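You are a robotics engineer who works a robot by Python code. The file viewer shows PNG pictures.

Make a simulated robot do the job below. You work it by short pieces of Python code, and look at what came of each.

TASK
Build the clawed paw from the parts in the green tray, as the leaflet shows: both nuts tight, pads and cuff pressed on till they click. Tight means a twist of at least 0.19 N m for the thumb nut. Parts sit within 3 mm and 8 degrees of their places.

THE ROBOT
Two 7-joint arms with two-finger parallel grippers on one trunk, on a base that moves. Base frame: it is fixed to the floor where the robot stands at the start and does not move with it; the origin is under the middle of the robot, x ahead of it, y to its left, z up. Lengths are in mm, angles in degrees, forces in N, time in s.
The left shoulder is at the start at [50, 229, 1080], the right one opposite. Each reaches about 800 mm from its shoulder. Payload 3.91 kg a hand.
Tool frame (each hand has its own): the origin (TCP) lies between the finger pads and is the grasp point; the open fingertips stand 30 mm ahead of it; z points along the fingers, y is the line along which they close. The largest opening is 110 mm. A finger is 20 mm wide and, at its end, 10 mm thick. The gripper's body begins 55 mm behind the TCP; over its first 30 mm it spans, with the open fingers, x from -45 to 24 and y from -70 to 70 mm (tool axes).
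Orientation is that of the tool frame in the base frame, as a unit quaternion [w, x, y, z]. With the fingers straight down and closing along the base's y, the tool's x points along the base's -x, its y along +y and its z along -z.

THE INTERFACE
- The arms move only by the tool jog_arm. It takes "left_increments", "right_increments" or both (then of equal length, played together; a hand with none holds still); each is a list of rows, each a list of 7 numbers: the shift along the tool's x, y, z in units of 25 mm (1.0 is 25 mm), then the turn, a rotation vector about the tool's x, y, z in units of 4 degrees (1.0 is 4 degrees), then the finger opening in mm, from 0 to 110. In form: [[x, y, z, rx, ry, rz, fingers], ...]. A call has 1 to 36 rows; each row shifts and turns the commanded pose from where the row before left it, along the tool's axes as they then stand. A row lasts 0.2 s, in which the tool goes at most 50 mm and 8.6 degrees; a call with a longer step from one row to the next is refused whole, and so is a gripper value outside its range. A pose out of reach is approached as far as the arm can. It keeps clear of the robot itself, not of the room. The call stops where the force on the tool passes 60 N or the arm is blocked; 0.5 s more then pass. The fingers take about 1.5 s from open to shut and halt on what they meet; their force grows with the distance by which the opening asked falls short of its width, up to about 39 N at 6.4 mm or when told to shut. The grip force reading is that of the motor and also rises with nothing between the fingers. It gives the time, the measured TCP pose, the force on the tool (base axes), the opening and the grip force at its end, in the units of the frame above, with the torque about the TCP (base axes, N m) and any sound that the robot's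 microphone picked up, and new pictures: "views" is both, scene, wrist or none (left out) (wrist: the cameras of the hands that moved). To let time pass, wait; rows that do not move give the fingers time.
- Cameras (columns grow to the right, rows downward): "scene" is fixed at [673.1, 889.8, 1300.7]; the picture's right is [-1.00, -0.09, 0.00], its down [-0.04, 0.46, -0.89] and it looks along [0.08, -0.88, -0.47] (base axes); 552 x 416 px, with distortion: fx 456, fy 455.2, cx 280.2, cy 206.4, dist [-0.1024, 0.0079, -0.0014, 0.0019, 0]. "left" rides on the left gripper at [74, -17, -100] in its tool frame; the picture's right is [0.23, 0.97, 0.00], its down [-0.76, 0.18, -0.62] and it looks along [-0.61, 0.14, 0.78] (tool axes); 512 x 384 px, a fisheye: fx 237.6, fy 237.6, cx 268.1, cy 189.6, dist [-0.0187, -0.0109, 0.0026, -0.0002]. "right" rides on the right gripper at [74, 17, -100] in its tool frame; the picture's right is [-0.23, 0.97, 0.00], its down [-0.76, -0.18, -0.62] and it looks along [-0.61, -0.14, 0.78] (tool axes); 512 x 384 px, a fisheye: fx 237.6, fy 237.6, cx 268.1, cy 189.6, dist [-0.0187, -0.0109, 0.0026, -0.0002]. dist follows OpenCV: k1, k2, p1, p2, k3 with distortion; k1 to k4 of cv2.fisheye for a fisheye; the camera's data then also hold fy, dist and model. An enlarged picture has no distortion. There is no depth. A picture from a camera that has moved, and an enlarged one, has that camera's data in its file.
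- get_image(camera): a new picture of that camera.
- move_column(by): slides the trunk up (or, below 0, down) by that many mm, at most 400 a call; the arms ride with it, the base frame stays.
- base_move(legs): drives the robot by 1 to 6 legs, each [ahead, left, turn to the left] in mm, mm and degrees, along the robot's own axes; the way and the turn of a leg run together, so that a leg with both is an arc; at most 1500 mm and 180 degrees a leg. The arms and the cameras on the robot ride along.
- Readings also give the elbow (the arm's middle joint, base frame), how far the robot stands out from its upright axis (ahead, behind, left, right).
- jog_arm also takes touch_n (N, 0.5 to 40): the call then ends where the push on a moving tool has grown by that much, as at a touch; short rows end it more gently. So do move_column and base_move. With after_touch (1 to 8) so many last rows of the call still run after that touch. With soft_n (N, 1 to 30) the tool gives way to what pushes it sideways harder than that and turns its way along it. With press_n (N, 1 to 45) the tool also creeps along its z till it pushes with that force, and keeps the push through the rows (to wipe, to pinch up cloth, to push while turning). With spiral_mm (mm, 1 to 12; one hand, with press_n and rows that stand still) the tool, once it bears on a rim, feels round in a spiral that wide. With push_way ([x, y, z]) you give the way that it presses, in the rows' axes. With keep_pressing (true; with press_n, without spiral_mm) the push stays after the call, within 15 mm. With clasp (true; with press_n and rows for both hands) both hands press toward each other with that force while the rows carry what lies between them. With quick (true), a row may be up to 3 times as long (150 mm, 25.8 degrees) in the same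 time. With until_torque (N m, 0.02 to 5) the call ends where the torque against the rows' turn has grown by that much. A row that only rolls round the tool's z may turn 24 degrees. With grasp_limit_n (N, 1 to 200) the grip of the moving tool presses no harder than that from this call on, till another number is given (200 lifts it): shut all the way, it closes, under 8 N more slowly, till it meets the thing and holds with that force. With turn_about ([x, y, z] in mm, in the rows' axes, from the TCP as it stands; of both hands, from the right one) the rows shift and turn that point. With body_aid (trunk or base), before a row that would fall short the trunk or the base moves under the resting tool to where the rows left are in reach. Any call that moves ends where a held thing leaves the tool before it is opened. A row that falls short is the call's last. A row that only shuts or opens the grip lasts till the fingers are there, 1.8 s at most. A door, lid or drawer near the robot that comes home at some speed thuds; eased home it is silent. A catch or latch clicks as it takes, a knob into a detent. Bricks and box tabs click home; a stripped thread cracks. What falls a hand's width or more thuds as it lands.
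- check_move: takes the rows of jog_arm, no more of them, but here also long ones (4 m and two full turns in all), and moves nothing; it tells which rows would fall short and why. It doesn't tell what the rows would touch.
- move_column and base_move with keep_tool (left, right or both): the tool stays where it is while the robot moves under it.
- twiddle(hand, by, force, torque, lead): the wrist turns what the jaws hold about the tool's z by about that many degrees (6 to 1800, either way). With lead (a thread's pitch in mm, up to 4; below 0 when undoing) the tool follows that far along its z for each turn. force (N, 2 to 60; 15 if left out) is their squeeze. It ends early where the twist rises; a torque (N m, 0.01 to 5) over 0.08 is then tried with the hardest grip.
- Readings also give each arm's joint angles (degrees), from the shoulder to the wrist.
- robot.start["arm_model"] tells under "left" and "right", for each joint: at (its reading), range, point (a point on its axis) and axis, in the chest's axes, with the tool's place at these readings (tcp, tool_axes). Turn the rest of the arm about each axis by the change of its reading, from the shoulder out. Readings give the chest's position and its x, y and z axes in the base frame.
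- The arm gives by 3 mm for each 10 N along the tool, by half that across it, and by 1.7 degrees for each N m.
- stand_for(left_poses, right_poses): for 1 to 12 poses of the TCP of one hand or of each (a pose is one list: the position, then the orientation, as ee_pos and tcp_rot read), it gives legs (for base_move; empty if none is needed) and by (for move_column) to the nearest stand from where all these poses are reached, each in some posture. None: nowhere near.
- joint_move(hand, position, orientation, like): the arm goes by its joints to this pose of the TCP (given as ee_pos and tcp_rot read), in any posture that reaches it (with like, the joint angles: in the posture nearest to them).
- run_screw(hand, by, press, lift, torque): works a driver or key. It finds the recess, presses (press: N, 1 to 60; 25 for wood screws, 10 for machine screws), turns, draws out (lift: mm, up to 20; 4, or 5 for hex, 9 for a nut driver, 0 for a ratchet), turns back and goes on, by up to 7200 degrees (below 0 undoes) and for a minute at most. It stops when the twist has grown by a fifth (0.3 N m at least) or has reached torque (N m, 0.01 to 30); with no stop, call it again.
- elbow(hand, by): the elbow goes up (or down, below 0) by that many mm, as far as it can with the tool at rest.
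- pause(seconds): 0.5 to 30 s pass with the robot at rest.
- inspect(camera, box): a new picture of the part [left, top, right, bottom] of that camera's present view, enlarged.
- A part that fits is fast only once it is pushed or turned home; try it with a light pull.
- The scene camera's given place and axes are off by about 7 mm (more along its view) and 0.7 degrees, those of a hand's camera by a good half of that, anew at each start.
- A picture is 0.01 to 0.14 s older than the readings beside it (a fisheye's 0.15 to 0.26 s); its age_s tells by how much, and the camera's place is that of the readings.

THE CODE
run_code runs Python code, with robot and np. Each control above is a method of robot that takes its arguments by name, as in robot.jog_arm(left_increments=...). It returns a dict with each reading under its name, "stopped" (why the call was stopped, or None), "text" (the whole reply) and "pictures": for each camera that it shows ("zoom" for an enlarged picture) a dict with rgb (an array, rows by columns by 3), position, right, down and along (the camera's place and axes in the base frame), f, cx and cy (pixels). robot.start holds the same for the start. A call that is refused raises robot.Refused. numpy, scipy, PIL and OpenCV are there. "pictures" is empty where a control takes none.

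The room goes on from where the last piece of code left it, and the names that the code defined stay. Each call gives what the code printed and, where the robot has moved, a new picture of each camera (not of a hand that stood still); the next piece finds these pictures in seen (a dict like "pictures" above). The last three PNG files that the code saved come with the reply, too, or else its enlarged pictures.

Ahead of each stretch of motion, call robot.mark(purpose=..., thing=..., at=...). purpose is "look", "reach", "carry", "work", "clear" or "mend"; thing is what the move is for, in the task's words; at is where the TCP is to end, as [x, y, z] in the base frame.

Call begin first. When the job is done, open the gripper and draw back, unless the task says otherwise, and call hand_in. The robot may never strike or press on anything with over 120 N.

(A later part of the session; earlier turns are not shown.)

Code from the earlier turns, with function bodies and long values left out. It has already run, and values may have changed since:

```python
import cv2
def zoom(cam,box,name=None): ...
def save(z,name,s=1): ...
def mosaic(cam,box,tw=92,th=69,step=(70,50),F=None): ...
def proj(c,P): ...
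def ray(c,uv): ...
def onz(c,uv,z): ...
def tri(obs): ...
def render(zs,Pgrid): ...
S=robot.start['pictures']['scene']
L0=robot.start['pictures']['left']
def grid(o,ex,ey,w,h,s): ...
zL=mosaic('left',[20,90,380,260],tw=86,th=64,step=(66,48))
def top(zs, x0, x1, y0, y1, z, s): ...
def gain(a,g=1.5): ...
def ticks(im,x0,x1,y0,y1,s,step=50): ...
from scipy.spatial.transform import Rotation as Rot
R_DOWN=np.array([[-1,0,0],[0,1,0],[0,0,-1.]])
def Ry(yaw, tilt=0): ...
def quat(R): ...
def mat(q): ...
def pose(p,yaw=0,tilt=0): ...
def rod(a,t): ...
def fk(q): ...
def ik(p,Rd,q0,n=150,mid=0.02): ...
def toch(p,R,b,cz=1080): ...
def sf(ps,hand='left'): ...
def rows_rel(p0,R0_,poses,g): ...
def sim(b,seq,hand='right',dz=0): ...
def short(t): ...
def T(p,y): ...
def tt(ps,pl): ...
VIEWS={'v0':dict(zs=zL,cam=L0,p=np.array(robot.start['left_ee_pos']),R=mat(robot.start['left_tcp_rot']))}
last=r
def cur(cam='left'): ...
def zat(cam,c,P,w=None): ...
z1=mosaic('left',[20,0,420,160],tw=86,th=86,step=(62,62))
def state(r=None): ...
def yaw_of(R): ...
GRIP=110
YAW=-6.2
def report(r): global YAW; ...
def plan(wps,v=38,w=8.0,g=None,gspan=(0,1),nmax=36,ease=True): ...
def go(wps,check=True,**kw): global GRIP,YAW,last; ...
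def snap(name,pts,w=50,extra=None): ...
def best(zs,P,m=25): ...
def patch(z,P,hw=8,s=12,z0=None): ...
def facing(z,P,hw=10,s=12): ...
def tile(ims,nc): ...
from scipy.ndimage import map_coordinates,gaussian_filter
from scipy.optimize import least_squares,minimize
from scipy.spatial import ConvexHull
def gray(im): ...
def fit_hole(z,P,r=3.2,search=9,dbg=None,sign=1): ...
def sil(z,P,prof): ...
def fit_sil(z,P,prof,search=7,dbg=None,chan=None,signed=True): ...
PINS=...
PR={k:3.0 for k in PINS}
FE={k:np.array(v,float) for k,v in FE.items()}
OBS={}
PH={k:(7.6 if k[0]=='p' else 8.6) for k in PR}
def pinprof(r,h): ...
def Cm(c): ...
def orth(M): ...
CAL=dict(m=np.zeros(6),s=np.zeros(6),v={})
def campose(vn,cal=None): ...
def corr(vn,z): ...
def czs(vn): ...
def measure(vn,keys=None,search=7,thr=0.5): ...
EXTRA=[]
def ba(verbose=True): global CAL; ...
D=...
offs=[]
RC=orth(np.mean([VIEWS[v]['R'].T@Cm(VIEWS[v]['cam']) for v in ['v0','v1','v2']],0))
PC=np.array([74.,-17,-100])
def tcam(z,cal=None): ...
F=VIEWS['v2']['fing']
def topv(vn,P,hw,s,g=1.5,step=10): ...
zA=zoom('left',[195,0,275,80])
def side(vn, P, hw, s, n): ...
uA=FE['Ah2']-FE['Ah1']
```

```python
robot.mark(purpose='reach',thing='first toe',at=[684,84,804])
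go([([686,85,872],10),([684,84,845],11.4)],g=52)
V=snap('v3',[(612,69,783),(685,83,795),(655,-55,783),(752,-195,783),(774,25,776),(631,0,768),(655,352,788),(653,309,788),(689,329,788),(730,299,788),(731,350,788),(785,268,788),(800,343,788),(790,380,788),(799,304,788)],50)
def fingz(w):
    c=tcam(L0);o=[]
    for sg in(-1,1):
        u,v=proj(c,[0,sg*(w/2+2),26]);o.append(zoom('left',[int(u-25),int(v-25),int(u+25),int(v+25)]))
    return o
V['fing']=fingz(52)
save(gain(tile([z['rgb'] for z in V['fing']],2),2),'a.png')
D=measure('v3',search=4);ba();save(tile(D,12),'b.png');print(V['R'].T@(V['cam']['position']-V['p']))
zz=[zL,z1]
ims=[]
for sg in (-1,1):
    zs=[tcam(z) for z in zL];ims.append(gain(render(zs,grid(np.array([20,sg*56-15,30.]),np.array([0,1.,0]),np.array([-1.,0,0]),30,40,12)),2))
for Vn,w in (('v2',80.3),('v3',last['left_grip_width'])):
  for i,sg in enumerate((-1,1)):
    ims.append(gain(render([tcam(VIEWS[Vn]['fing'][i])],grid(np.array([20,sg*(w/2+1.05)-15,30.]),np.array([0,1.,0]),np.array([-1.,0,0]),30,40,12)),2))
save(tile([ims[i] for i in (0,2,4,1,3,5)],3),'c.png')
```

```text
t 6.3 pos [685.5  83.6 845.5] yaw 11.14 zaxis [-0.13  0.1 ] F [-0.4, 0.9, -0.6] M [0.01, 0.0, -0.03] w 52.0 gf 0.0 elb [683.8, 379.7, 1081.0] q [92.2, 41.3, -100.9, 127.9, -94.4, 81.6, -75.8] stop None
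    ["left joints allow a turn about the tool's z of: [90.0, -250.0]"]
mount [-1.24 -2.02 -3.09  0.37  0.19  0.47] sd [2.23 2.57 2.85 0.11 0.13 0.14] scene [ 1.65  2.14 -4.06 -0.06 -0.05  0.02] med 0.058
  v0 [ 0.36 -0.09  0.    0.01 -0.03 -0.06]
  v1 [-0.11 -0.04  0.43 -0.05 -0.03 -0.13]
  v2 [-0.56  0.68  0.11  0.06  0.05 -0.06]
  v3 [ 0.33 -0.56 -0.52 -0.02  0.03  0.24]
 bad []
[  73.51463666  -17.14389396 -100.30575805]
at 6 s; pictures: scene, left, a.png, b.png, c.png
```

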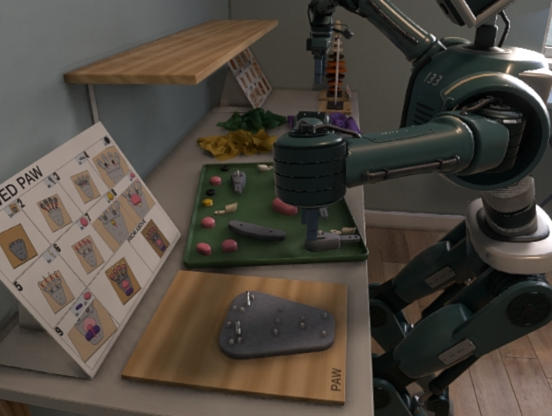

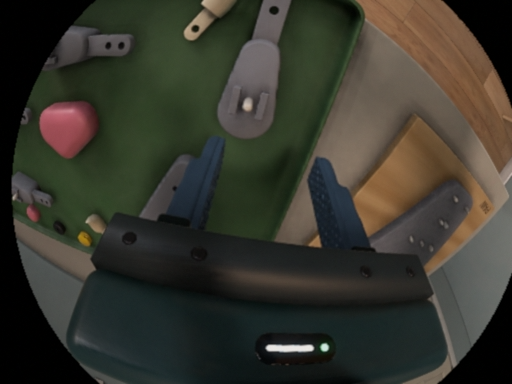

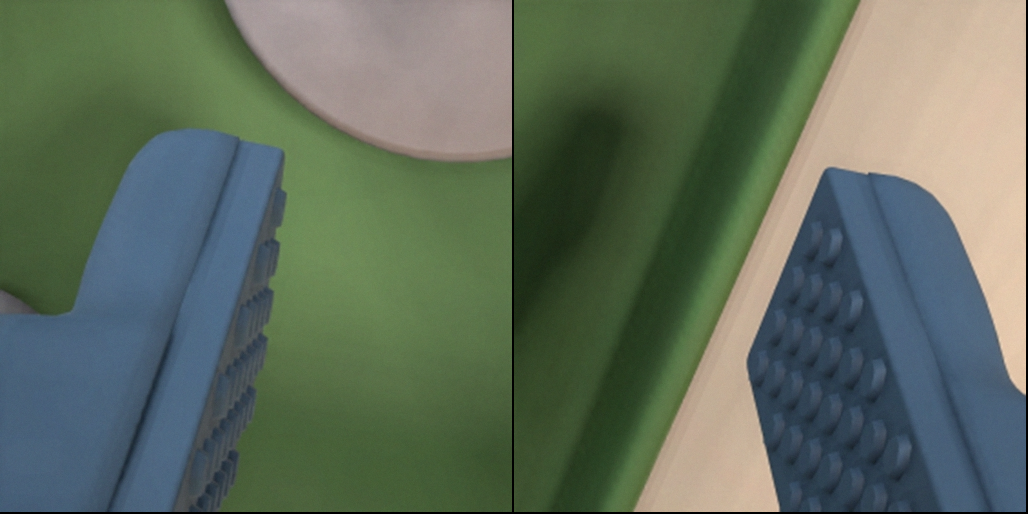

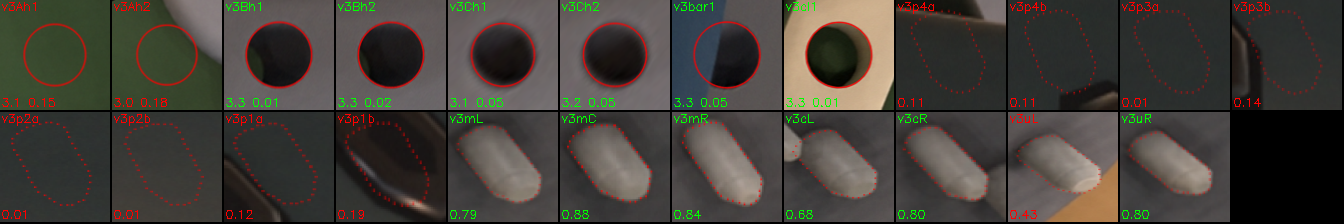

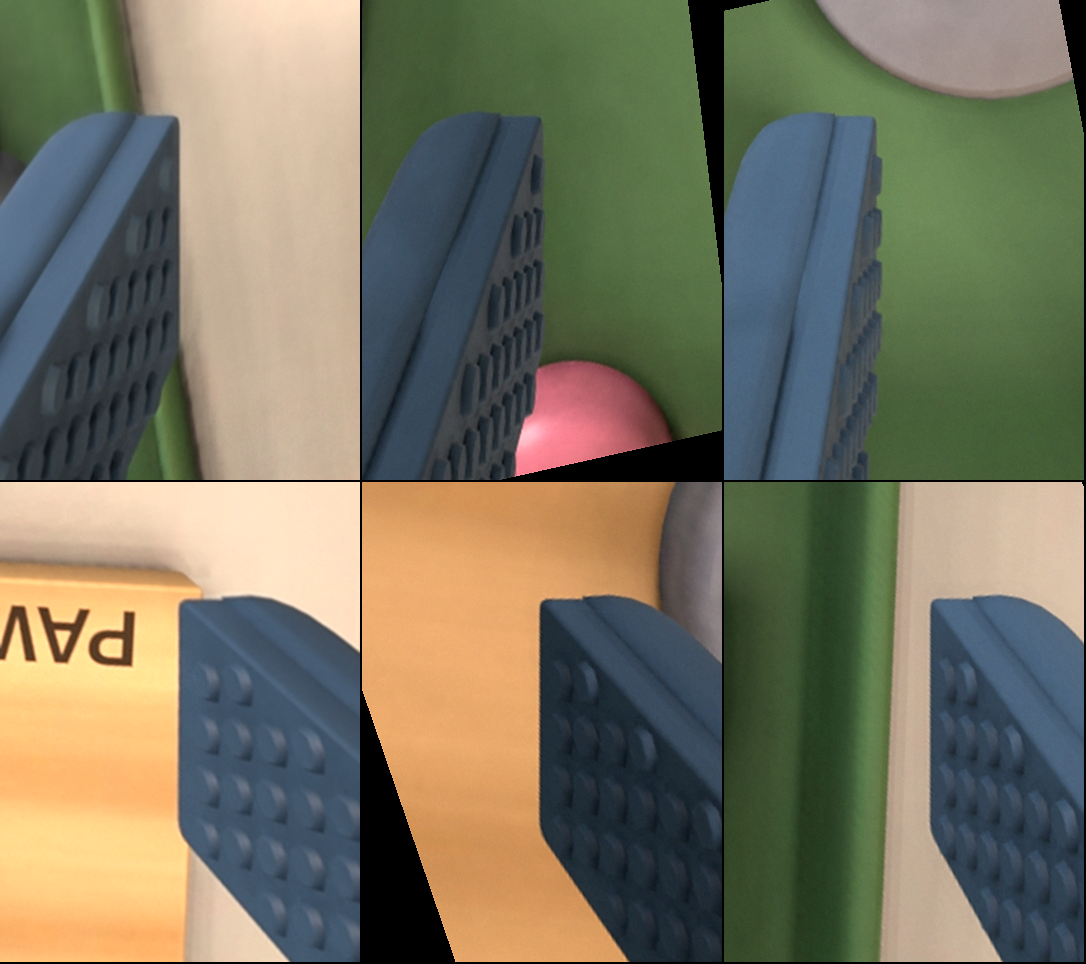

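```python
r=robot.get_image(camera='left');print(r['text'],r.keys());print(r['pictures']['left']['position'],VIEWS['v3']['cam']['position'],r['pictures']['left']['age_s'])
f2=fingz(52);ims=[]
for i,sg in enumerate((-1,1)):
    ims.append(gain(render([tcam(f2[i])],grid(np.array([20,sg*(26+1.05)-15,30.]),np.array([0,1.,0]),np.array([-1.,0,0]),30,40,12)),2))
z=VIEWS['v3']['zs'][0];print({a:b for a,b in z.items() if a!='rgb'},proj(z,FE['Ah1']),proj(z,FE['Ah2']),proj(VIEWS['v3']['cam'],FE['Ah1']))
zb=best(czs('v3'),FE['Ah1']);print(zb['f'],zb['cx'],zb['cy'],proj(zb,FE['Ah1']))
save(tile(ims+[z['rgb'],zb['rgb']],4),'a.png')
```

```text
taken dict_keys(['stopped', 'text', 'taken', 'pictures'])
[616.9  52.4 945.9] [616.9  52.4 945.9] 0.16
{'position': array([616.9,  52.4, 945.9]), 'right': array([-0.4124,  0.911 ,  0.0011]), 'down': array([0.7136, 0.3223, 0.6221]), 'along': array([ 0.5663,  0.2573, -0.783 ]), 'f': 1366.3, 'cx': 62.2, 'cy': 1348.1, 'age_s': 0.16} [261.76126369 182.7332723 ] [219.2961371  356.59053408] [296.36397249  24.5484638 ]
1366.3 62.2 1348.1 [263.58131143 247.92420853]
at 6 s; pictures: none, as the robot has not moved
```

```python
zs=zoom('scene',[270,190,380,272])
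VIEWS['s1']=dict(zs=[zs],cam=S)
B=(590,730,20,130)
a=ticks(gain(top(czs('s0'),*B,783,4)),*B,4,20);b=ticks(gain(top(czs('s1'),*B,783,4)),*B,4,20);c3=ticks(gain(top(czs('v3'),*B,783,4)),*B,4,20)
save(tile([a,b,c3],3),'d.png');save(gain(zs['rgb']),'e.png',1.5)
```

```text
at 6 s; pictures: d.png, e.png
```

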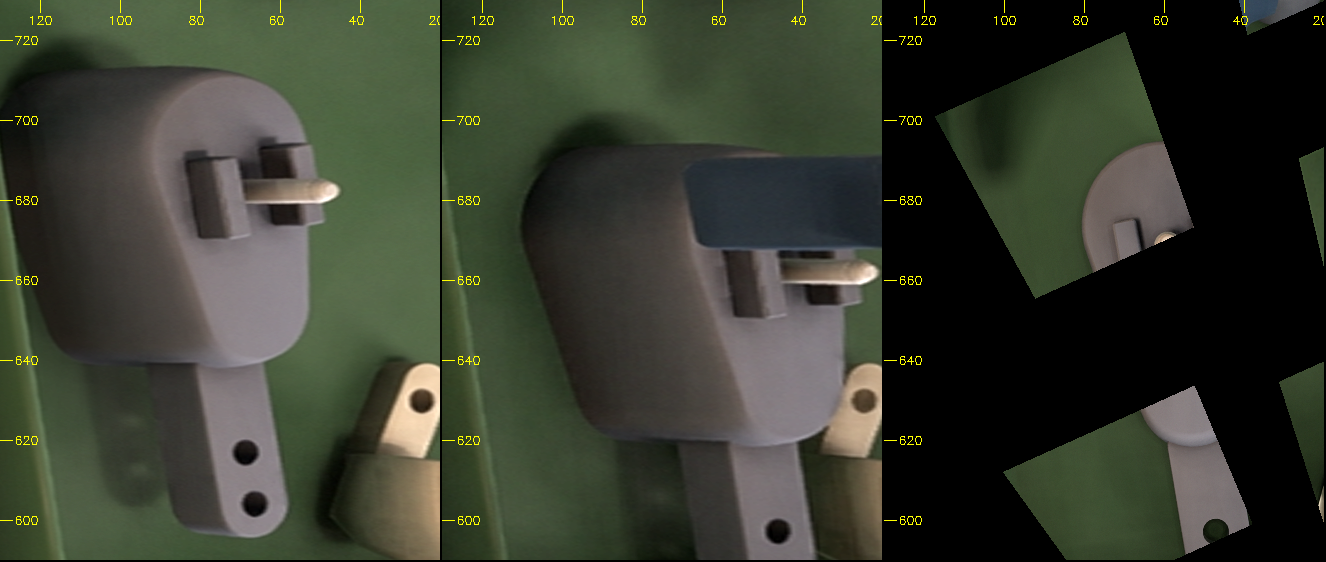

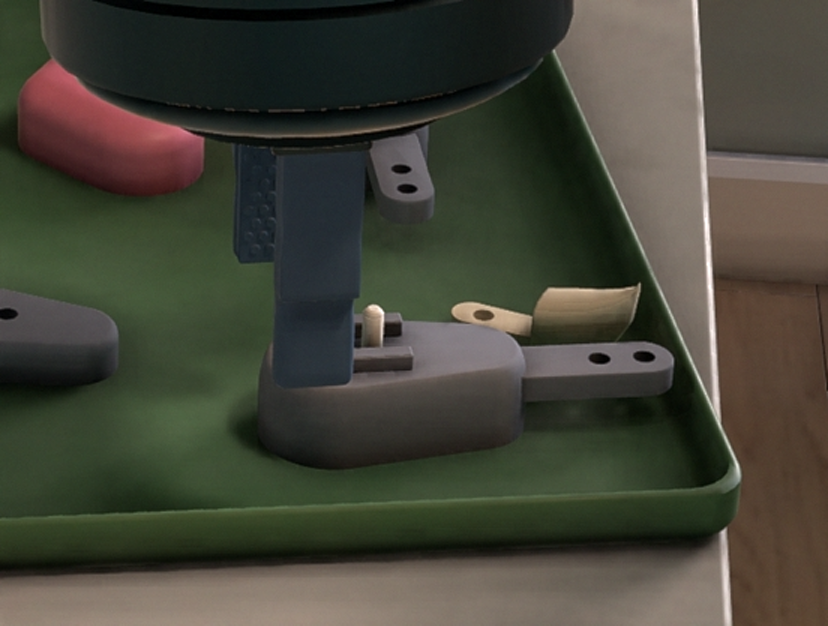

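```python
FE['A2h1']=FE['Ah1']+[-20,-23,0];FE['A2h2']=FE['Ah2']+[-20,-23,0]
V=snap('v3',[(590,45,783),(602,47,783),(665,60,795),(675,60,795),(655,-55,783),(752,-195,783),(774,25,776),(631,0,768),(655,352,788),(653,309,788),(689,329,788),(730,299,788),(731,350,788)],50)
V['zs'].append(zoom('left',[200,0,320,140]))
for k in list(OBS):
    if k[0]=='v3':OBS.pop(k)
ks=['A2h1','A2h2','Bh1','Bh2','Ch1','Ch2','cl1','mL','mC','mR','cL','cR','uR']
D=measure('v3',ks,search=4)+measure('s1',['A2h1','A2h2','Bh1','Bh2','cl1'],search=4);ba()
print(FE['A2h1'],FE['A2h2'],FE['Bh1'])
save(tile(D,10),'a.png');save(tile(ims,2),'b.png');save(topv('v3',(650,58,791),60,5),'c.png')
```

```text
mount [-1.21 -2.33 -3.52  0.38  0.18  0.45] sd [2.23 2.56 2.83 0.11 0.13 0.14] scene [ 1.1   2.26 -4.04 -0.07 -0.04  0.03] med 0.052
  v0 [ 0.35 -0.1  -0.01  0.01 -0.02 -0.06]
  v1 [-0.09 -0.05  0.41 -0.05 -0.04 -0.13]
  v2 [-0.56  0.67  0.12  0.06  0.05 -0.06]
  v3 [ 0.3  -0.53 -0.5  -0.02  0.02  0.25]
 bad []
[583.88400815  43.7624276  783.20850683] [596.75629301  46.95336561 783.83287744] [651.70753578 -50.69360224 783.50322549]
at 6 s; pictures: a.png, b.png, c.png
```

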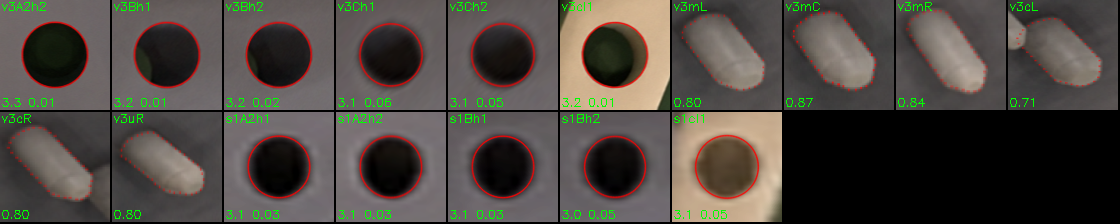

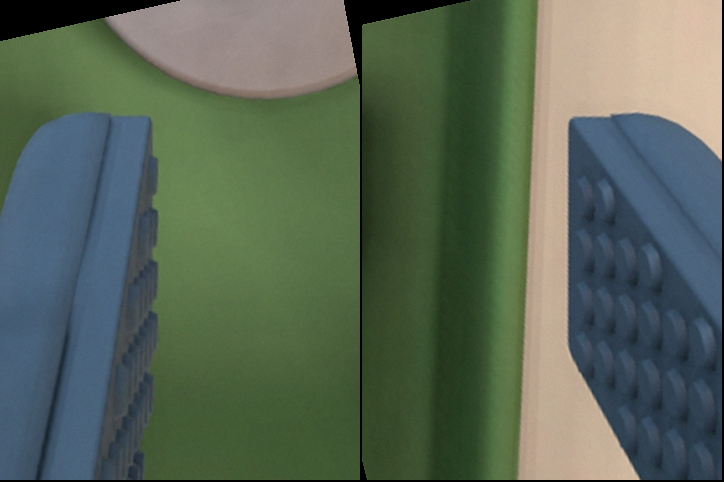

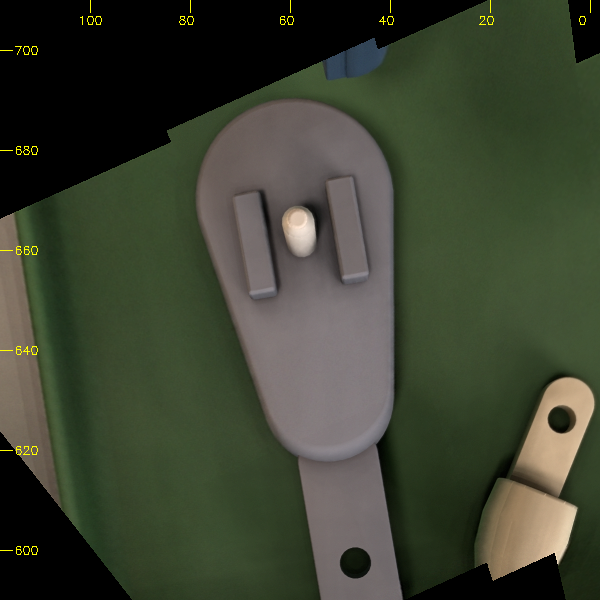

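```python
m_=np.array([-1.24,-2.02,-3.09,0.37,0.19,0.47]);tc=tcam(L0,dict(m=m_))
FR=[Cm(tc).T@(np.array(p)-tc['position']) for p in [(10.3,-56.1,30),(10.1,55.9,30),(-9.3,55.9,30)]]
def fing_res(cal,X):
    m=cal['m'];R=RC@Rot.from_rotvec(np.radians(m[3:])).as_matrix();p=PC+RC@m[:3];Q=[]
    for d in FR:
        w=R@d;Q.append(p+w*(30-p[2])/w[2])
    return np.array([(Q[0][1]+Q[1][1])/2/0.15,((Q[0][0]+Q[1][0])/2+Q[2][0])/2/0.3,((Q[1][1]-Q[0][1])/2-54.95-0.7)/0.4])
EXTRA[:]=[fing_res]
for k in list(OBS):
    if k[0]=='v3':OBS.pop(k)
A2=FE['A2h2'].copy();ba()
print(FE['Bh1'],FE['p4a'])
def go(wps,check=True,hold=2,**kw):
    global last,GRIP,YAW
    jk={k:kw.pop(k) for k in list(kw) if k in('touch_n','grasp_limit_n','after_touch','soft_n')}
    rows,y,g1=plan(wps,**kw)
    rows+=[[0,0,0,0,0,0,float(g1)]]*hold
    if check:
        t=robot.check_move(left_increments=rows[:36])['text']
        if 'every row' not in t: raise RuntimeError(t)
    for i in range(0,len(rows),36):
        last=robot.jog_arm(left_increments=rows[i:i+36],**jk)
        if last['stopped']: break
    GRIP=g1
    if not last['stopped']:YAW=y
    report(last);return last
def grip(g,hold=0,**kw):
    global last,GRIP
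    last=robot.jog_arm(left_increments=[[0,0,0,0,0,0,float(g)]]*(1+hold),**kw);GRIP=g;report(last);return last
def state(r=None):
    r=r or last
    return np.array(r['left_ee_pos'],float),mat(r['left_tcp_rot'])
robot.mark(purpose='reach',thing='first toe',at=[663,58,804])
go([([666,61,840],9.8),([663,58,828],9.6),([663,58,804],9.6)],v=22,hold=0)
grip(0,hold=1)
```

```text
mount [-1.02 -1.76 -1.93  0.36  0.12  0.42] sd [0.47 0.46 1.03 0.12 0.14 0.14] scene [ 1.75  4.11 -5.7  -0.14 -0.05  0.1 ] med 0.047
  v0 [ 0.14 -0.22 -0.19 -0.01  0.    0.02]
  v1 [ 0.12 -0.01  0.41 -0.04 -0.05 -0.05]
  v2 [-0.28  0.2  -0.18  0.05  0.06  0.02]
 bad []
[653.61708899 -51.12482956 782.10116308] [778.51470271 270.24593993 786.20713789]
t 7.7 pos [664.2  59.7 803. ] yaw 9.87 zaxis [-0.1  -0.12] F [-0.5, 0.4, 0.2] M [-0.02, -0.03, -0.03] w 52.0 gf 0.1 elb [695.5, 349.0, 1052.9] q [86.5, 35.1, -104.2, 127.6, -102.3, 78.8, -69.8] stop None
    ["left joints allow a turn about the tool's z of: [100.0, -250.0]"]
t 8.6 pos [664.2  59.8 802.9] yaw 9.87 zaxis [-0.1  -0.12] F [0.6, 0.1, 0.4] M [-0.03, 0.03, -0.03] w 38.3 gf 38.7 elb [695.5, 349.0, 1052.9] q [86.5, 35.1, -104.2, 127.6, -102.3, 78.8, -69.8] stop None
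    ["left joints allow a turn about the tool's z of: [100.0, -250.0]"]
at 9 s; pictures: scene, left
```

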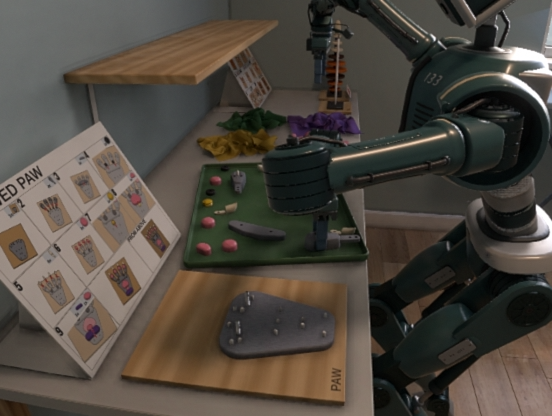

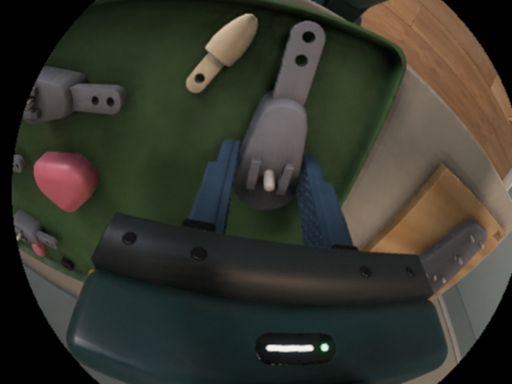

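```python
VIEWS['v4']=None
V=snap('v4',[(584,44,782),(597,47,782),(655,-57,782),(752,-195,782),(630,0,767),(654,352,787),(652,308,787),(688,329,787),(730,299,787)],50)
D=measure('v4',['Bh1','Bh2','Ch1','Ch2','cl1','cL','cR','uR','uL'],search=4);ba()
def camT(vn):
    """tool pose implied by the calibrated camera pose"""
    p,R=campose(vn);tc=tcam(L0);Rt=R@Cm(tc).T;return p-Rt@tc['position'],Rt
pt,Rt=camT('v4');print('tool by camera',pt,yaw_of(Rt),'reading',V['p'])
zs=czs('v4');H=[]
for P in [(584,44.5,FE['Bh1'][2]),(597,47,FE['Bh1'][2])]:
    Q,r_,q=fit_hole(best(zs,P),P,3.1,4,D);H.append(Rt.T@(Q-pt));print(Q,r_,H[-1])
print(np.linalg.norm(H[0]-H[1]),np.linalg.norm(FE['Bh1']-FE['Bh2']),np.linalg.norm(FE['p4a']-FE['p4b']))
def place_pose(H,A,B):
    """tool xy and yaw that put tool-frame points H[0],H[1] over A,B"""
    h=[(R_DOWN@x)[:2] for x in H];a=np.array(A)[:2];b=np.array(B)[:2]
    y=np.arctan2(*(b-a)[::-1])-np.arctan2(*(h[1]-h[0])[::-1]);Rz=np.array([[np.cos(y),-np.sin(y)],[np.sin(y),np.cos(y)]])
    return (a+b)/2-Rz@(h[0]+h[1])/2,np.degrees(y)
xy,y=place_pose(H,FE['p4a'],FE['p4b']);print(xy,y)
ZPALM=FE['p4a'][2]-3.8;print(ZPALM)
save(tile(D,12),'a.png')
robot.mark(purpose='carry',thing='first toe',at=[xy[0],xy[1],812])
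go([([666,62,835],9),([760,150,850],-10),([xy[0]-2,xy[1]-2,838],y),([xy[0],xy[1],826],y)],v=34)
```

```text
mount [-0.89 -1.64 -1.89  0.4   0.09  0.4 ] sd [0.38 0.39 1.03 0.1  0.12 0.11] scene [ 1.91  3.71 -6.64 -0.21 -0.02  0.1 ] med 0.049
  v0 [ 0.33 -0.21 -0.14 -0.02 -0.01  0.03]
  v1 [-0.01  0.06  0.44 -0.04 -0.04 -0.04]
  v2 [-0.37  0.24  0.15  0.04  0.06  0.03]
  v4 [ 0.03 -0.12 -0.42  0.01  0.01 -0.02]
 bad []
tool by camera [663.93327468  56.56325016 802.84198692] 9.871150995497137 reading [664.2  59.8 802.9]
[585.28756599  44.34223929 783.04522842] 3.2409194854613026 [79.52719169  1.50555934 19.98928015]
[598.1673515   46.36626925 783.04522842] 3.234834107961138 [66.49113588  1.29150294 19.95764484]
13.037851512389617 13.033640184995237 13.063535557899277
[849.08851259 233.78388569] -26.003642381266012
782.8363243900808
t 11.4 pos [846.9 232.7 826.3] yaw -25.54 zaxis [ 0.06 -0.25] F [-0.4, 0.1, -0.5] M [0.01, 0.02, 0.03] w 38.3 gf 38.3 elb [634.1, 441.7, 1074.9] q [89.9, 55.3, -101.0, 96.8, -91.1, 78.9, -157.9] stop None
    ["left joints allow a turn about the tool's z of: [10.0, -330.0]"]
at 11 s; pictures: scene, left, a.png
```

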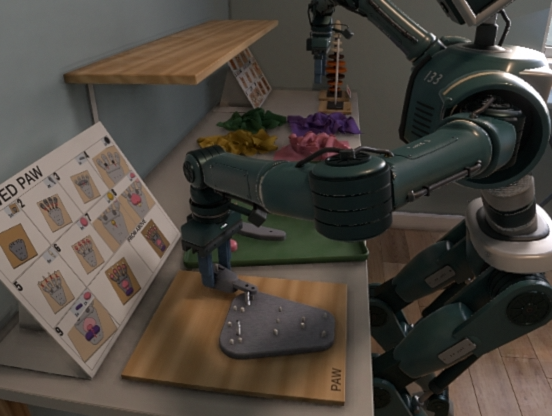

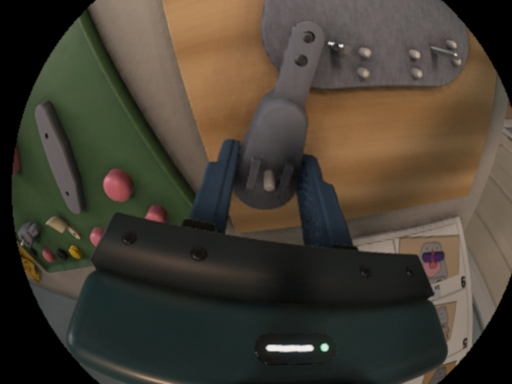

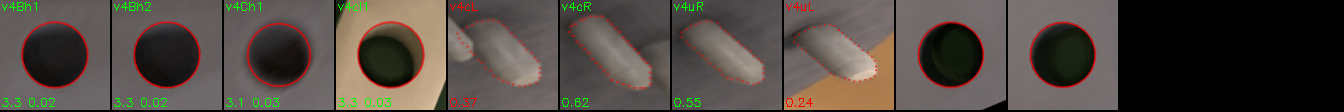

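```python
def state(r=None):
    c=cur('left');m=CAL['m'];R=orth(Cm(c));p=c['position']+R@m[:3];R=R@Rot.from_rotvec(np.radians(m[3:])).as_matrix()
    tc=tcam(L0);Rt=R@Cm(tc).T;return p-Rt@tc['position'],Rt
FE['s1']=np.array([786.,287.5,800]);
pts=[FE[k] for k in ['p4a','p3a','p3b','p2a','p2b','p1a','p1b','mC','mL','mR']];FE.pop('s1')
V=snap('v5',pts+[(780,268,806)],50)
D=measure('v5',['p3a','p3b','p2a','p2b','p1a','p1b','mC','mL','mR'],search=3);ba()
def inhand(vn,H,r=3.15,dbg=None,search=3):
    out=[]
    zs=[tcam(z) for z in VIEWS[vn]['zs']]
    for h in H:
        Q,r_,q=fit_hole(best(zs,h),h,r,search,dbg);out.append(Q);print('  in hand',np.round(Q,2),'r %.2f q %.2f'%(r_,q))
    return out
H2=inhand('v5',H,dbg=D)
pt,Rt=camT('v5');print('tool',pt,yaw_of(Rt),Rt[:2,2]*57.3)
for h,k in zip(H2,['p4a','p4b']): print(k,np.round(FE[k],2),'hole',np.round(pt+Rt@h,2))
save(tile(D,12),'a.png')
zs=zat('scene',S,(800,265,800));save(gain(zs['rgb']),'b.png')
```

```text
mount [-0.93 -1.69 -2.08  0.39  0.11  0.4 ] sd [0.33 0.36 0.95 0.08 0.1  0.1 ] scene [ 1.06  1.97 -6.22 -0.17 -0.02  0.13] med 0.047
  v0 [ 0.42 -0.49 -0.16 -0.02 -0.01  0.03]
  v1 [-0.44 -0.06  0.41 -0.05 -0.01 -0.03]
  v2 [-0.66  0.25  0.38  0.05  0.07  0.04]
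  v4 [-0.14  0.01 -0.09  0.02  0.01 -0.01]
  v5 [ 0.81  0.28 -0.52 -0.01 -0.03 -0.02]
 bad []
  in hand [79.62  1.51 19.99] r 3.26 q 0.02
  in hand [63.39  1.8  19.96] r 3.05 q 0.05
tool [847.4065642  232.16187463 826.19038258] -25.803999394793806 [-0.07429403 -0.34804317]
p4a [777.53 269.79 787.49] hole [776.36 268.06 806.07]
p4b [789.15 263.88 787.45] hole [791.09 261.26 806.13]
at 11 s; pictures: a.png, b.png
```

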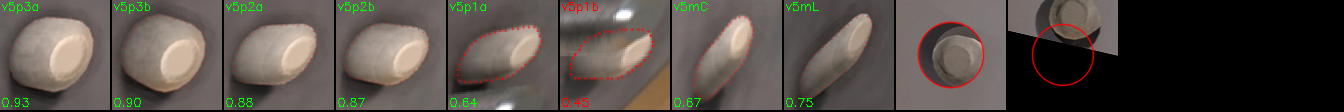

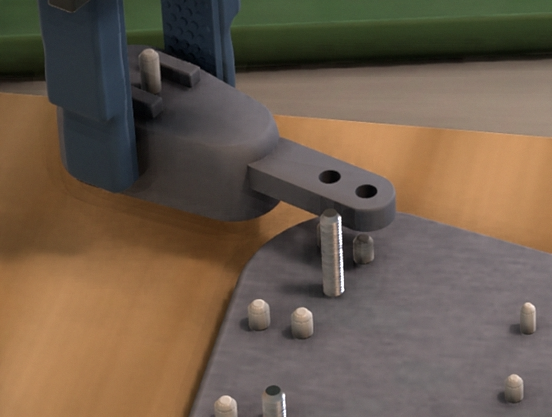

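```python
def ztool(h,w=50):
    u,v=proj(tcam(L0),h);x0=int(np.clip(u-w/2,0,512-w));y0=int(np.clip(v-w/2,0,384-w));return zoom('left',[x0,y0,x0+w,y0+w])
V['zs'].append(ztool((H[0]+H[1])/2,60))
D=[];H2=inhand('v5',H,dbg=D)
def target(H,A,B):
    """tool position/yaw that put held holes over A,B with the tool's present lean taken out"""
    return place_pose(H,A,B)
xy,y=place_pose(H2,FE['p4a'],FE['p4b']);print(xy,y)
def locfit(vn,keys,D=None,search=2.5,thr=0.55):
    """refine this view's pose against the fixed map"""
    d=measure(vn,keys,search,thr)
    if D is not None:D+=d
    ob=[(k,OBS[vn,k]) for k in keys if (vn,k) in OBS]
    def res(x):
        cal=dict(CAL,v={vn:x});p,R=campose(vn,cal);o=[x/[.8,.8,.8,.06,.06,.06]]
        for k,dc in ob:
            w=R@dc;dd=FE[k]-p;e=(dd-w*(dd@w))/0.12;o.append(e/np.sqrt(1+(np.linalg.norm(e)/3)**2)**0.8)
        return np.concatenate(o)
    o=least_squares(res,np.zeros(6));CAL['v'][vn]=o.x;print('  view',vn,len(ob),np.round(o.x,2),'max res',np.round(np.abs(o.fun[6:]).max()*0.12,2) if ob else None)
def nudge(dp,dyaw=0,level=None,n=1,hold=2,g=None,**jk):
    """small straight step in base axes"""
    global last,GRIP,YAW
    p0,R0_=state();R1=Rot.from_euler('z',dyaw,degrees=True).as_matrix()@R0_
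    if level is not None: R1=Ry(yaw_of(R1))
    w=Rot.from_matrix(R1@R0_.T).as_rotvec()
    if g is not None: gs=list(np.linspace(GRIP,g,n+1)[1:]);GRIP=g
    else: gs=[GRIP]*n
    rows=rows_rel(p0,R0_,[(p0+np.array(dp,float)*s,Rot.from_rotvec(w*s).as_matrix()@R0_) for s in np.arange(1,n+1)/n],gs)+[[0,0,0,0,0,0,float(GRIP)]]*hold
    last=robot.jog_arm(left_increments=rows,**jk);report(last);p,R=state();print('    cam pos',np.round(p,2),'moved',np.round(p-p0,2));return last
pt,Rt=camT('v5')
nudge(np.r_[xy-pt[:2],-4.5],y-yaw_of(Rt),level=True)
V=snap('v6',[FE[k] for k in ['p3a','p3b','p2a','p2b','p1a']],50);V['zs'].append(ztool((H[0]+H[1])/2,60))
locfit('v6',['p3a','p3b','p2a','p2b','p1a'],D);H2=inhand('v6',H2,dbg=D)
pt,Rt=camT('v6');print('tool',pt,yaw_of(Rt),Rt[:2,2]*57.3)
for h,k in zip(H2,['p4a','p4b']): print(k,np.round(FE[k]-(pt+Rt@h),2))
save(tile(D,12),'a.png');save(gain(V['zs'][-1]['rgb']),'b.png')
```

```text
in hand [79.62  1.51 19.99] r 3.26 q 0.02
  in hand [66.56  1.29 19.96] r 3.26 q 0.02
[848.44074109 233.58336481] -25.959418617218688
t 12.1 pos [847.5608488  233.83332466 822.8948039 ] yaw -26.20 zaxis [0.38 0.32] F [0.7, -0.1, -0.6] M [0.0, -0.03, -0.02] w 38.3 gf 39.1 elb [635.0, 437.9, 1074.0] q [89.5, 55.1, -101.3, 96.9, -92.1, 78.4, -158.0] stop None
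    ["left joints allow a turn about the tool's z of: [10.0, -330.0]"]
    cam pos [847.56 233.83 822.89] moved [ 1.02  1.92 -3.77]
  view v6 5 [ 0.6  -0.59 -1.44 -0.03 -0.01 -0.02] max res 0.07
  in hand [79.62  1.49 19.99] r 3.26 q 0.02
  in hand [66.57  1.28 19.96] r 3.26 q 0.01
tool [848.16766196 233.16337821 821.46798494] -26.22385982806397 [0.38466752 0.28910783]
p4a [-1.00e-02  0.00e+00 -1.37e+01]
p4b [  0.     0.06 -13.82]
at 12 s; pictures: scene, left, a.png, b.png
```

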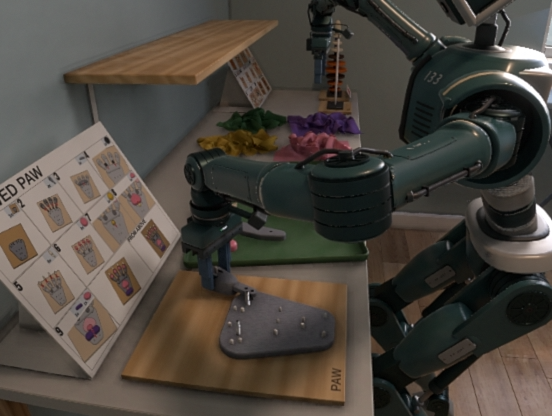

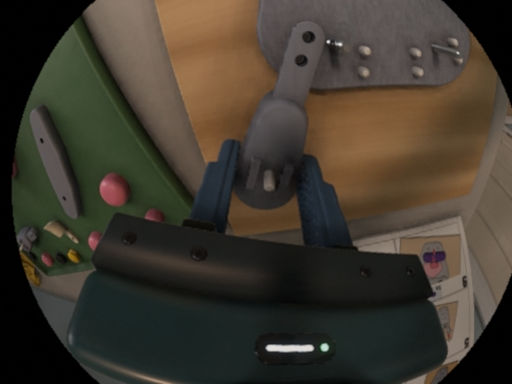

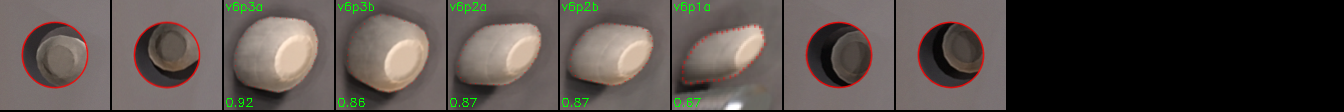

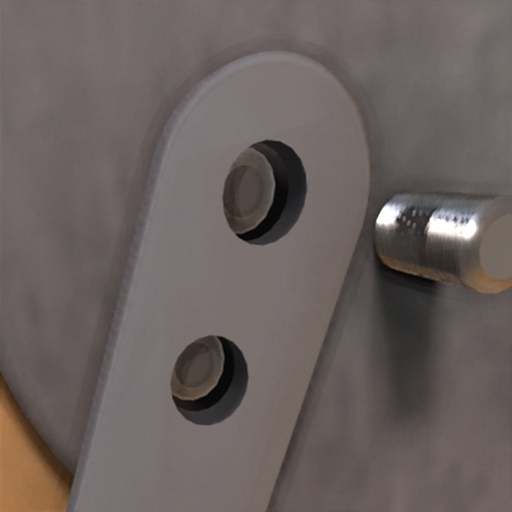

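```python
robot.mark(purpose='carry',thing='first toe',at=[848,233,812])
nudge([0,0,-12],n=6,hold=0,touch_n=5)
V=snap('v7',[FE[k] for k in ['p3a','p3b','p2a','p2b','p1a']],50);V['zs'].append(ztool((H[0]+H[1])/2,60))
D=[];locfit('v7',['p3a','p3b','p2a','p2b','p1a'],D);print(camT('v7')[0])
zs=zat('scene',S,(810,260,790));save(tile([gain(V['zs'][-1]['rgb']),gain(zs['rgb'])],2),'b.png')
```

```text
t 14.0 pos [849.11722132 233.88618472 813.51509595] yaw -26.22 zaxis [0.07 0.24] F [-0.6, 0.6, -0.3] M [0.08, 0.02, 0.01] w 38.3 gf 39.2 elb [636.0, 437.2, 1067.7] q [88.5, 54.6, -101.5, 96.0, -92.5, 77.6, -158.1] stop stopped in row 6 (left hand): the force on the tool changed by as much as was asked; the commanded pose now lies on the row's line, as far along as the tool got
    ["left joints allow a turn about the tool's z of: [10.0, -330.0]", "stopped in row 6 (left hand): the force on the tool changed by as much as was asked; the commanded pose now lies on the row's line, as far along as the tool got"]
    cam pos [849.12 233.89 813.52] moved [ 1.56  0.05 -9.38]
  view v7 5 [-0.57 -0.79 -0.86 -0.02  0.01 -0.  ] max res 0.03
[848.53559788 233.05838605 812.6462526 ]
at 14 s; pictures: scene, left, b.png
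```

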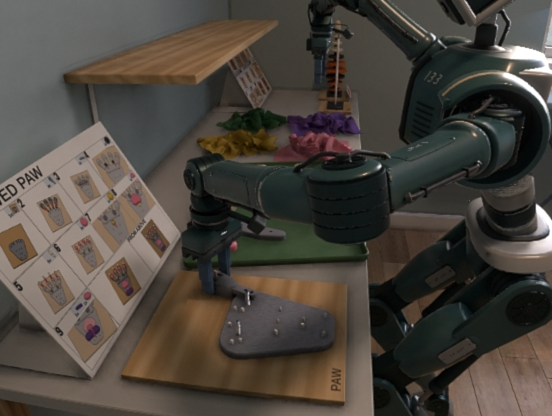

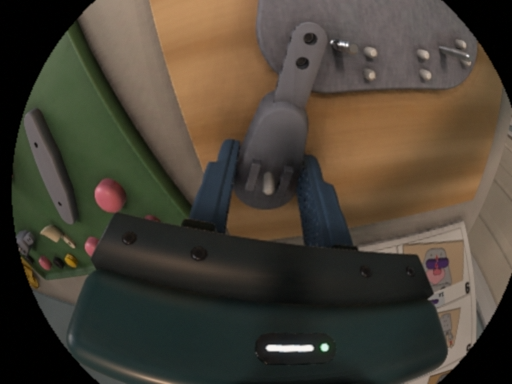

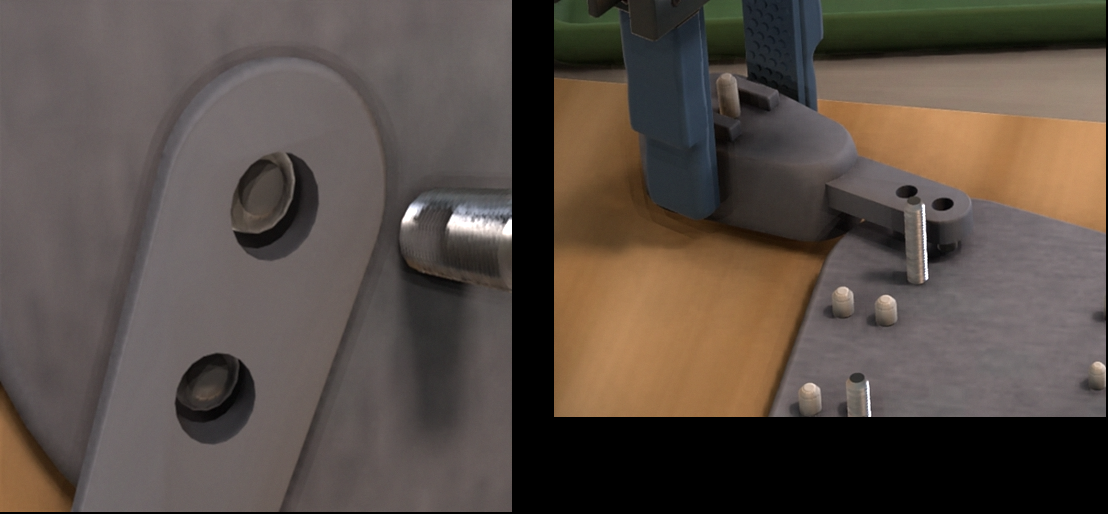

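```python
robot.mark(purpose='clear',thing='first toe',at=[848,233,813])
grip(47,hold=2)
z=ztool((H[0]+H[1])/2,60);zs=zat('scene',S,(810,260,790));save(tile([gain(z['rgb']),gain(zs['rgb'])],2),'b.png')
```

```text
t 15.0 pos [849.803959   232.22264962 811.94861302] yaw -26.03 zaxis [0.03 0.3 ] F [0.6, 0.1, 0.6] M [0.01, 0.04, -0.03] w 47.2 gf 0.1 elb [637.9, 435.8, 1067.6] q [88.4, 54.4, -101.5, 95.7, -92.5, 77.7, -158.1] stop None
    ["left joints allow a turn about the tool's z of: [10.0, -330.0]"]
at 15 s; pictures: scene, left, b.png
```

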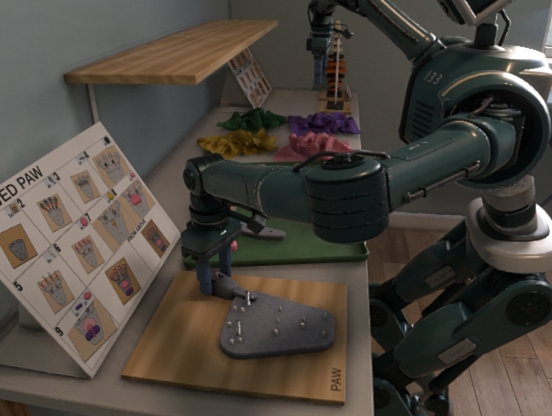

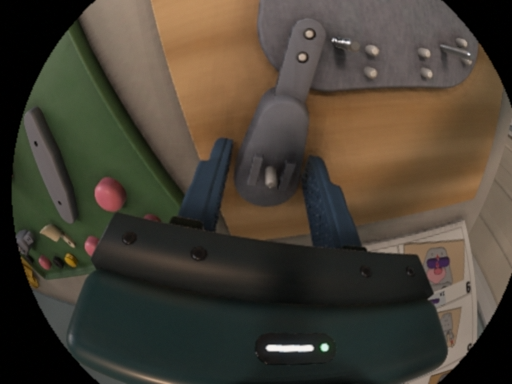

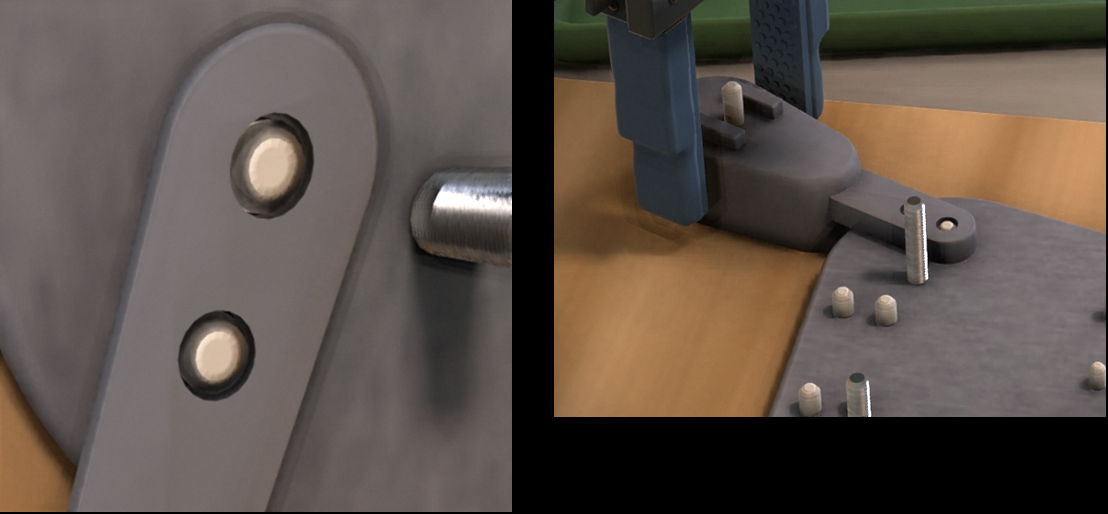

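```python
V=snap('v8',[FE[k] for k in ['p3a','p3b','p2a','p2b','p1a']],50);V['zs'].append(ztool((H[0]+H[1])/2,60))
D=[];locfit('v8',['p3a','p3b','p2a','p2b','p1a'],D);print(camT('v8')[0])
zs=czs('v8')
for k in ['p4a','p4b']:
    P=FE[k]+[0,0,4.2];Q,r_,q=fit_hole(best(zs,P),P,3.2,2,D);print(k,np.round(Q-FE[k],2),r_,q)
def toe_grip(h1,h2,d=80):
    u=(h2-h1)[:2];u/=np.linalg.norm(u);return h1[:2]+d*u,np.degrees(np.arctan2(u[1],u[0]))
g,y=toe_grip(FE['Bh1'],FE['Bh2']);print(g,y)
p,_=state()
robot.mark(purpose='clear',thing='first toe',at=[p[0],p[1],852])
go([([p[0],p[1],852],YAW)],v=30,hold=0,ease=False)
robot.mark(purpose='reach',thing='second toe',at=[g[0],g[1],803])
go([([790,100,872],-42),([g[0]+6,g[1]+10,862],y+2),([g[0],g[1],840],y)],g=52)
V=snap('v9',[FE['Bh1'],FE['Bh2'],FE['Ch1'],FE['Dh1'],FE['bar1'],FE['bar2'],FE['cl1'],FE['cl2']],50)
D=measure('v9',['Bh1','Bh2','Ch1','Ch2','Dh1','Dh2','bar1','bar2','cl1','cl2'],search=4);save(tile(D,12),'a.png')
```

```text
view v8 5 [ 0.15  0.13  0.22  0.01 -0.   -0.03] max res 0.09
[849.94579632 232.3256148  812.16368858]
p4a [ 0.05 -0.22  4.2 ] 3.241167089762051 0.012090210172180349
p4b [ 0.   -0.15  4.2 ] 3.2433869470056096 0.010149633031848992
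[ 664.92404291 -129.74974839] -81.55129784672712
t 15.9 pos [849.58710913 232.15361595 852.05900307] yaw -26.17 zaxis [ 0.1 -0.1] F [0.0, -0.7, 0.2] M [0.04, -0.03, 0.01] w 47.2 gf 0.1 elb [632.9, 439.4, 1081.1] q [92.0, 55.6, -99.1, 97.2, -89.7, 82.4, -158.4] stop None
    ["left joints allow a turn about the tool's z of: [10.0, -330.0]"]
t 18.9 pos [ 664.07533626 -127.76167529  838.42553689] yaw -81.71 zaxis [0.22 0.06] F [-0.2, 0.1, -0.1] M [-0.01, 0.0, 0.01] w 51.0 gf 0.0 elb [721.9, 161.5, 1069.1] q [89.1, -0.4, -98.1, 98.5, -92.2, 82.3, -156.4] stop None
    ["left joints allow a turn about the tool's z of: [10.0, -330.0]"]
at 19 s; pictures: scene, left, a.png
```

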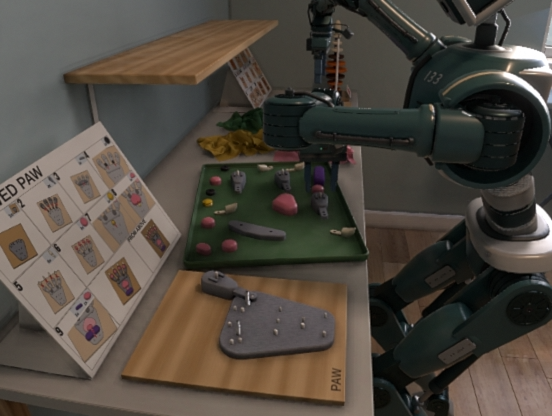

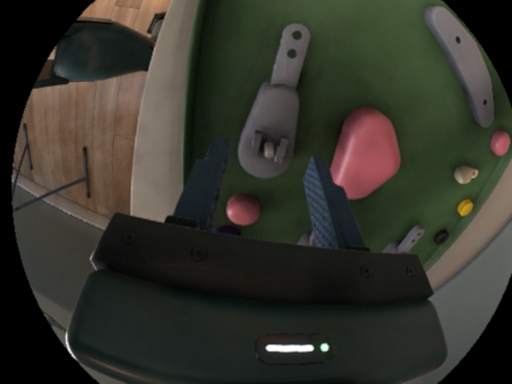

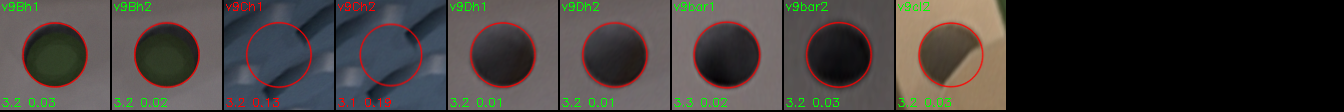

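```python
import inspect as _i
SV=np.array([.7,.7,.7,.1,.1,.1])
def ba(verbose=True,skip=('v7',)):
    global CAL
    ob=[(k,d) for k,d in OBS.items() if k[0] not in skip]
    vs=sorted({k[0] for k,d in ob if k[0][0]!='s'});ks=sorted({k[1] for k,d in ob})
    allv=sorted({k[0] for k,d in ob});vi=np.array([allv.index(v) for (v,k),d in ob]);ki=np.array([ks.index(k) for (v,k),d in ob]);Dd=np.array([d for _,d in ob])
    X0=np.array([FE[k] for k in ks]);sig=np.array([0.2 if v[0]=='s' else 0.08 for (v,k),d in ob])
    def un(x): return dict(m=x[:6],s=x[6:12],v={v:x[12+6*i:18+6*i] for i,v in enumerate(vs)}),x[12+6*len(vs):].reshape(-1,3)
    def res(x,raw=False):
        cal,X=un(x);cp=[campose(v,cal) for v in allv];Pp=np.array([c_[0] for c_ in cp])[vi];Rr=np.array([c_[1] for c_ in cp])[vi]
        w=np.einsum('nij,nj->ni',Rr,Dd);dd=X[ki]-Pp;e=dd-w*(dd*w).sum(1)[:,None]
        if raw: return e
        e=e/(sig+0.0002*np.linalg.norm(dd,axis=1))[:,None];n=np.linalg.norm(e,axis=1,keepdims=True);e=e/np.sqrt(1+(n/3)**2)**0.8
        o=[e.ravel(),cal['m']/[4,4,4,.4,.4,.4],cal['s']/[7,7,7,.7,.7,.7],(X-X0).ravel()/30]
        for v in vs:o.append(cal['v'][v]/SV)
        for f in EXTRA:o.append(f(cal,dict(zip(ks,X))))
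        return np.concatenate(o)
    x0=np.r_[CAL['m'],CAL['s'],np.concatenate([CAL['v'].get(v,np.zeros(6)) for v in vs]),X0.ravel()]
    o=least_squares(res,x0,method='lm',max_nfev=12*len(x0));cal,X=un(o.x);CAL=dict(m=cal['m'],s=cal['s'],v={**CAL['v'],**cal['v']})
    for k,x in zip(ks,X):FE[k]=x
    e=np.linalg.norm(res(o.x,True),axis=1);sd=np.sqrt(np.diag(np.linalg.inv(o.jac.T@o.jac)))
    print('mount',np.round(cal['m'],2),'sd',np.round(sd[:6],2),'scene',np.round(cal['s'],2),'med',np.round(np.median(e),3))
    if verbose:
        for v in vs[-8:]:print(' ',v,np.round(cal['v'][v],2))
    print(' bad',[(k,round(float(x),2)) for (k,d),x in zip(ob,e) if x>0.4])
ba()
def goto_seen(vn,tgt,yaw):
    """target shifted by this view's reading error"""
    return np.array(tgt,float)-CAL['v'].get(vn,np.zeros(6))[:3],yaw-CAL['v'].get(vn,np.zeros(6))[5]
g,y=toe_grip(FE['Bh1'],FE['Bh2'],78);print(g,y,FE['Bh1'],FE['p3a'])
go([goto_seen('v9',np.r_[g,FE['Bh1'][2]+19],y)],v=25,hold=0)
grip(0,hold=1)
```

```text
mount [-0.99 -1.83 -1.33  0.36  0.11  0.49] sd [0.27 0.35 0.79 0.08 0.08 0.09] scene [ 2.1   0.92 -6.39 -0.11 -0.01  0.07] med 0.043
  v0 [ 0.69 -0.53 -0.13 -0.01  0.01  0.05]
  v1 [-0.85 -0.17  0.38 -0.04 -0.02 -0.02]
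  v2 [-0.75  0.37  0.44  0.05  0.09  0.05]
  v4 [-0.23  0.38 -0.03  0.04  0.01  0.  ]
  v5 [ 0.65  0.55 -0.37  0.02 -0.04  0.  ]
  v6 [ 0.36 -0.28 -1.01 -0.07 -0.01 -0.03]
  v8 [-0.06  0.31  0.47  0.05  0.   -0.04]
  v9 [ 0.16 -0.64  0.32 -0.01 -0.01 -0.02]
 bad []
[ 664.62120817 -127.10519922] -81.63954225119615 [653.27998828 -49.93411182 783.19692885] [790.52041169 303.83208325 787.36649533]
t 20.0 pos [ 664.43818495 -128.66810268  803.19048543] yaw -81.69 zaxis [ 0.19 -0.  ] F [1.2, -0.1, -0.3] M [0.0, -0.01, -0.01] w 51.0 gf 0.1 elb [721.3, 160.4, 1052.8] q [85.8, -0.7, -101.6, 97.3, -95.8, 79.2, -156.5] stop None
    ["left joints allow a turn about the tool's z of: [10.0, -340.0]"]
t 21.0 pos [ 665.21794557 -128.27075204  805.26053834] yaw -81.39 zaxis [-0.16 -0.03] F [-0.4, 0.1, -0.4] M [0.03, 0.03, 0.0] w 37.9 gf 39.3 elb [725.3, 161.6, 1050.9] q [85.7, -0.5, -101.5, 97.0, -95.5, 79.1, -156.7] stop None
    ["left joints allow a turn about the tool's z of: [10.0, -340.0]"]
at 21 s; pictures: scene, left
```

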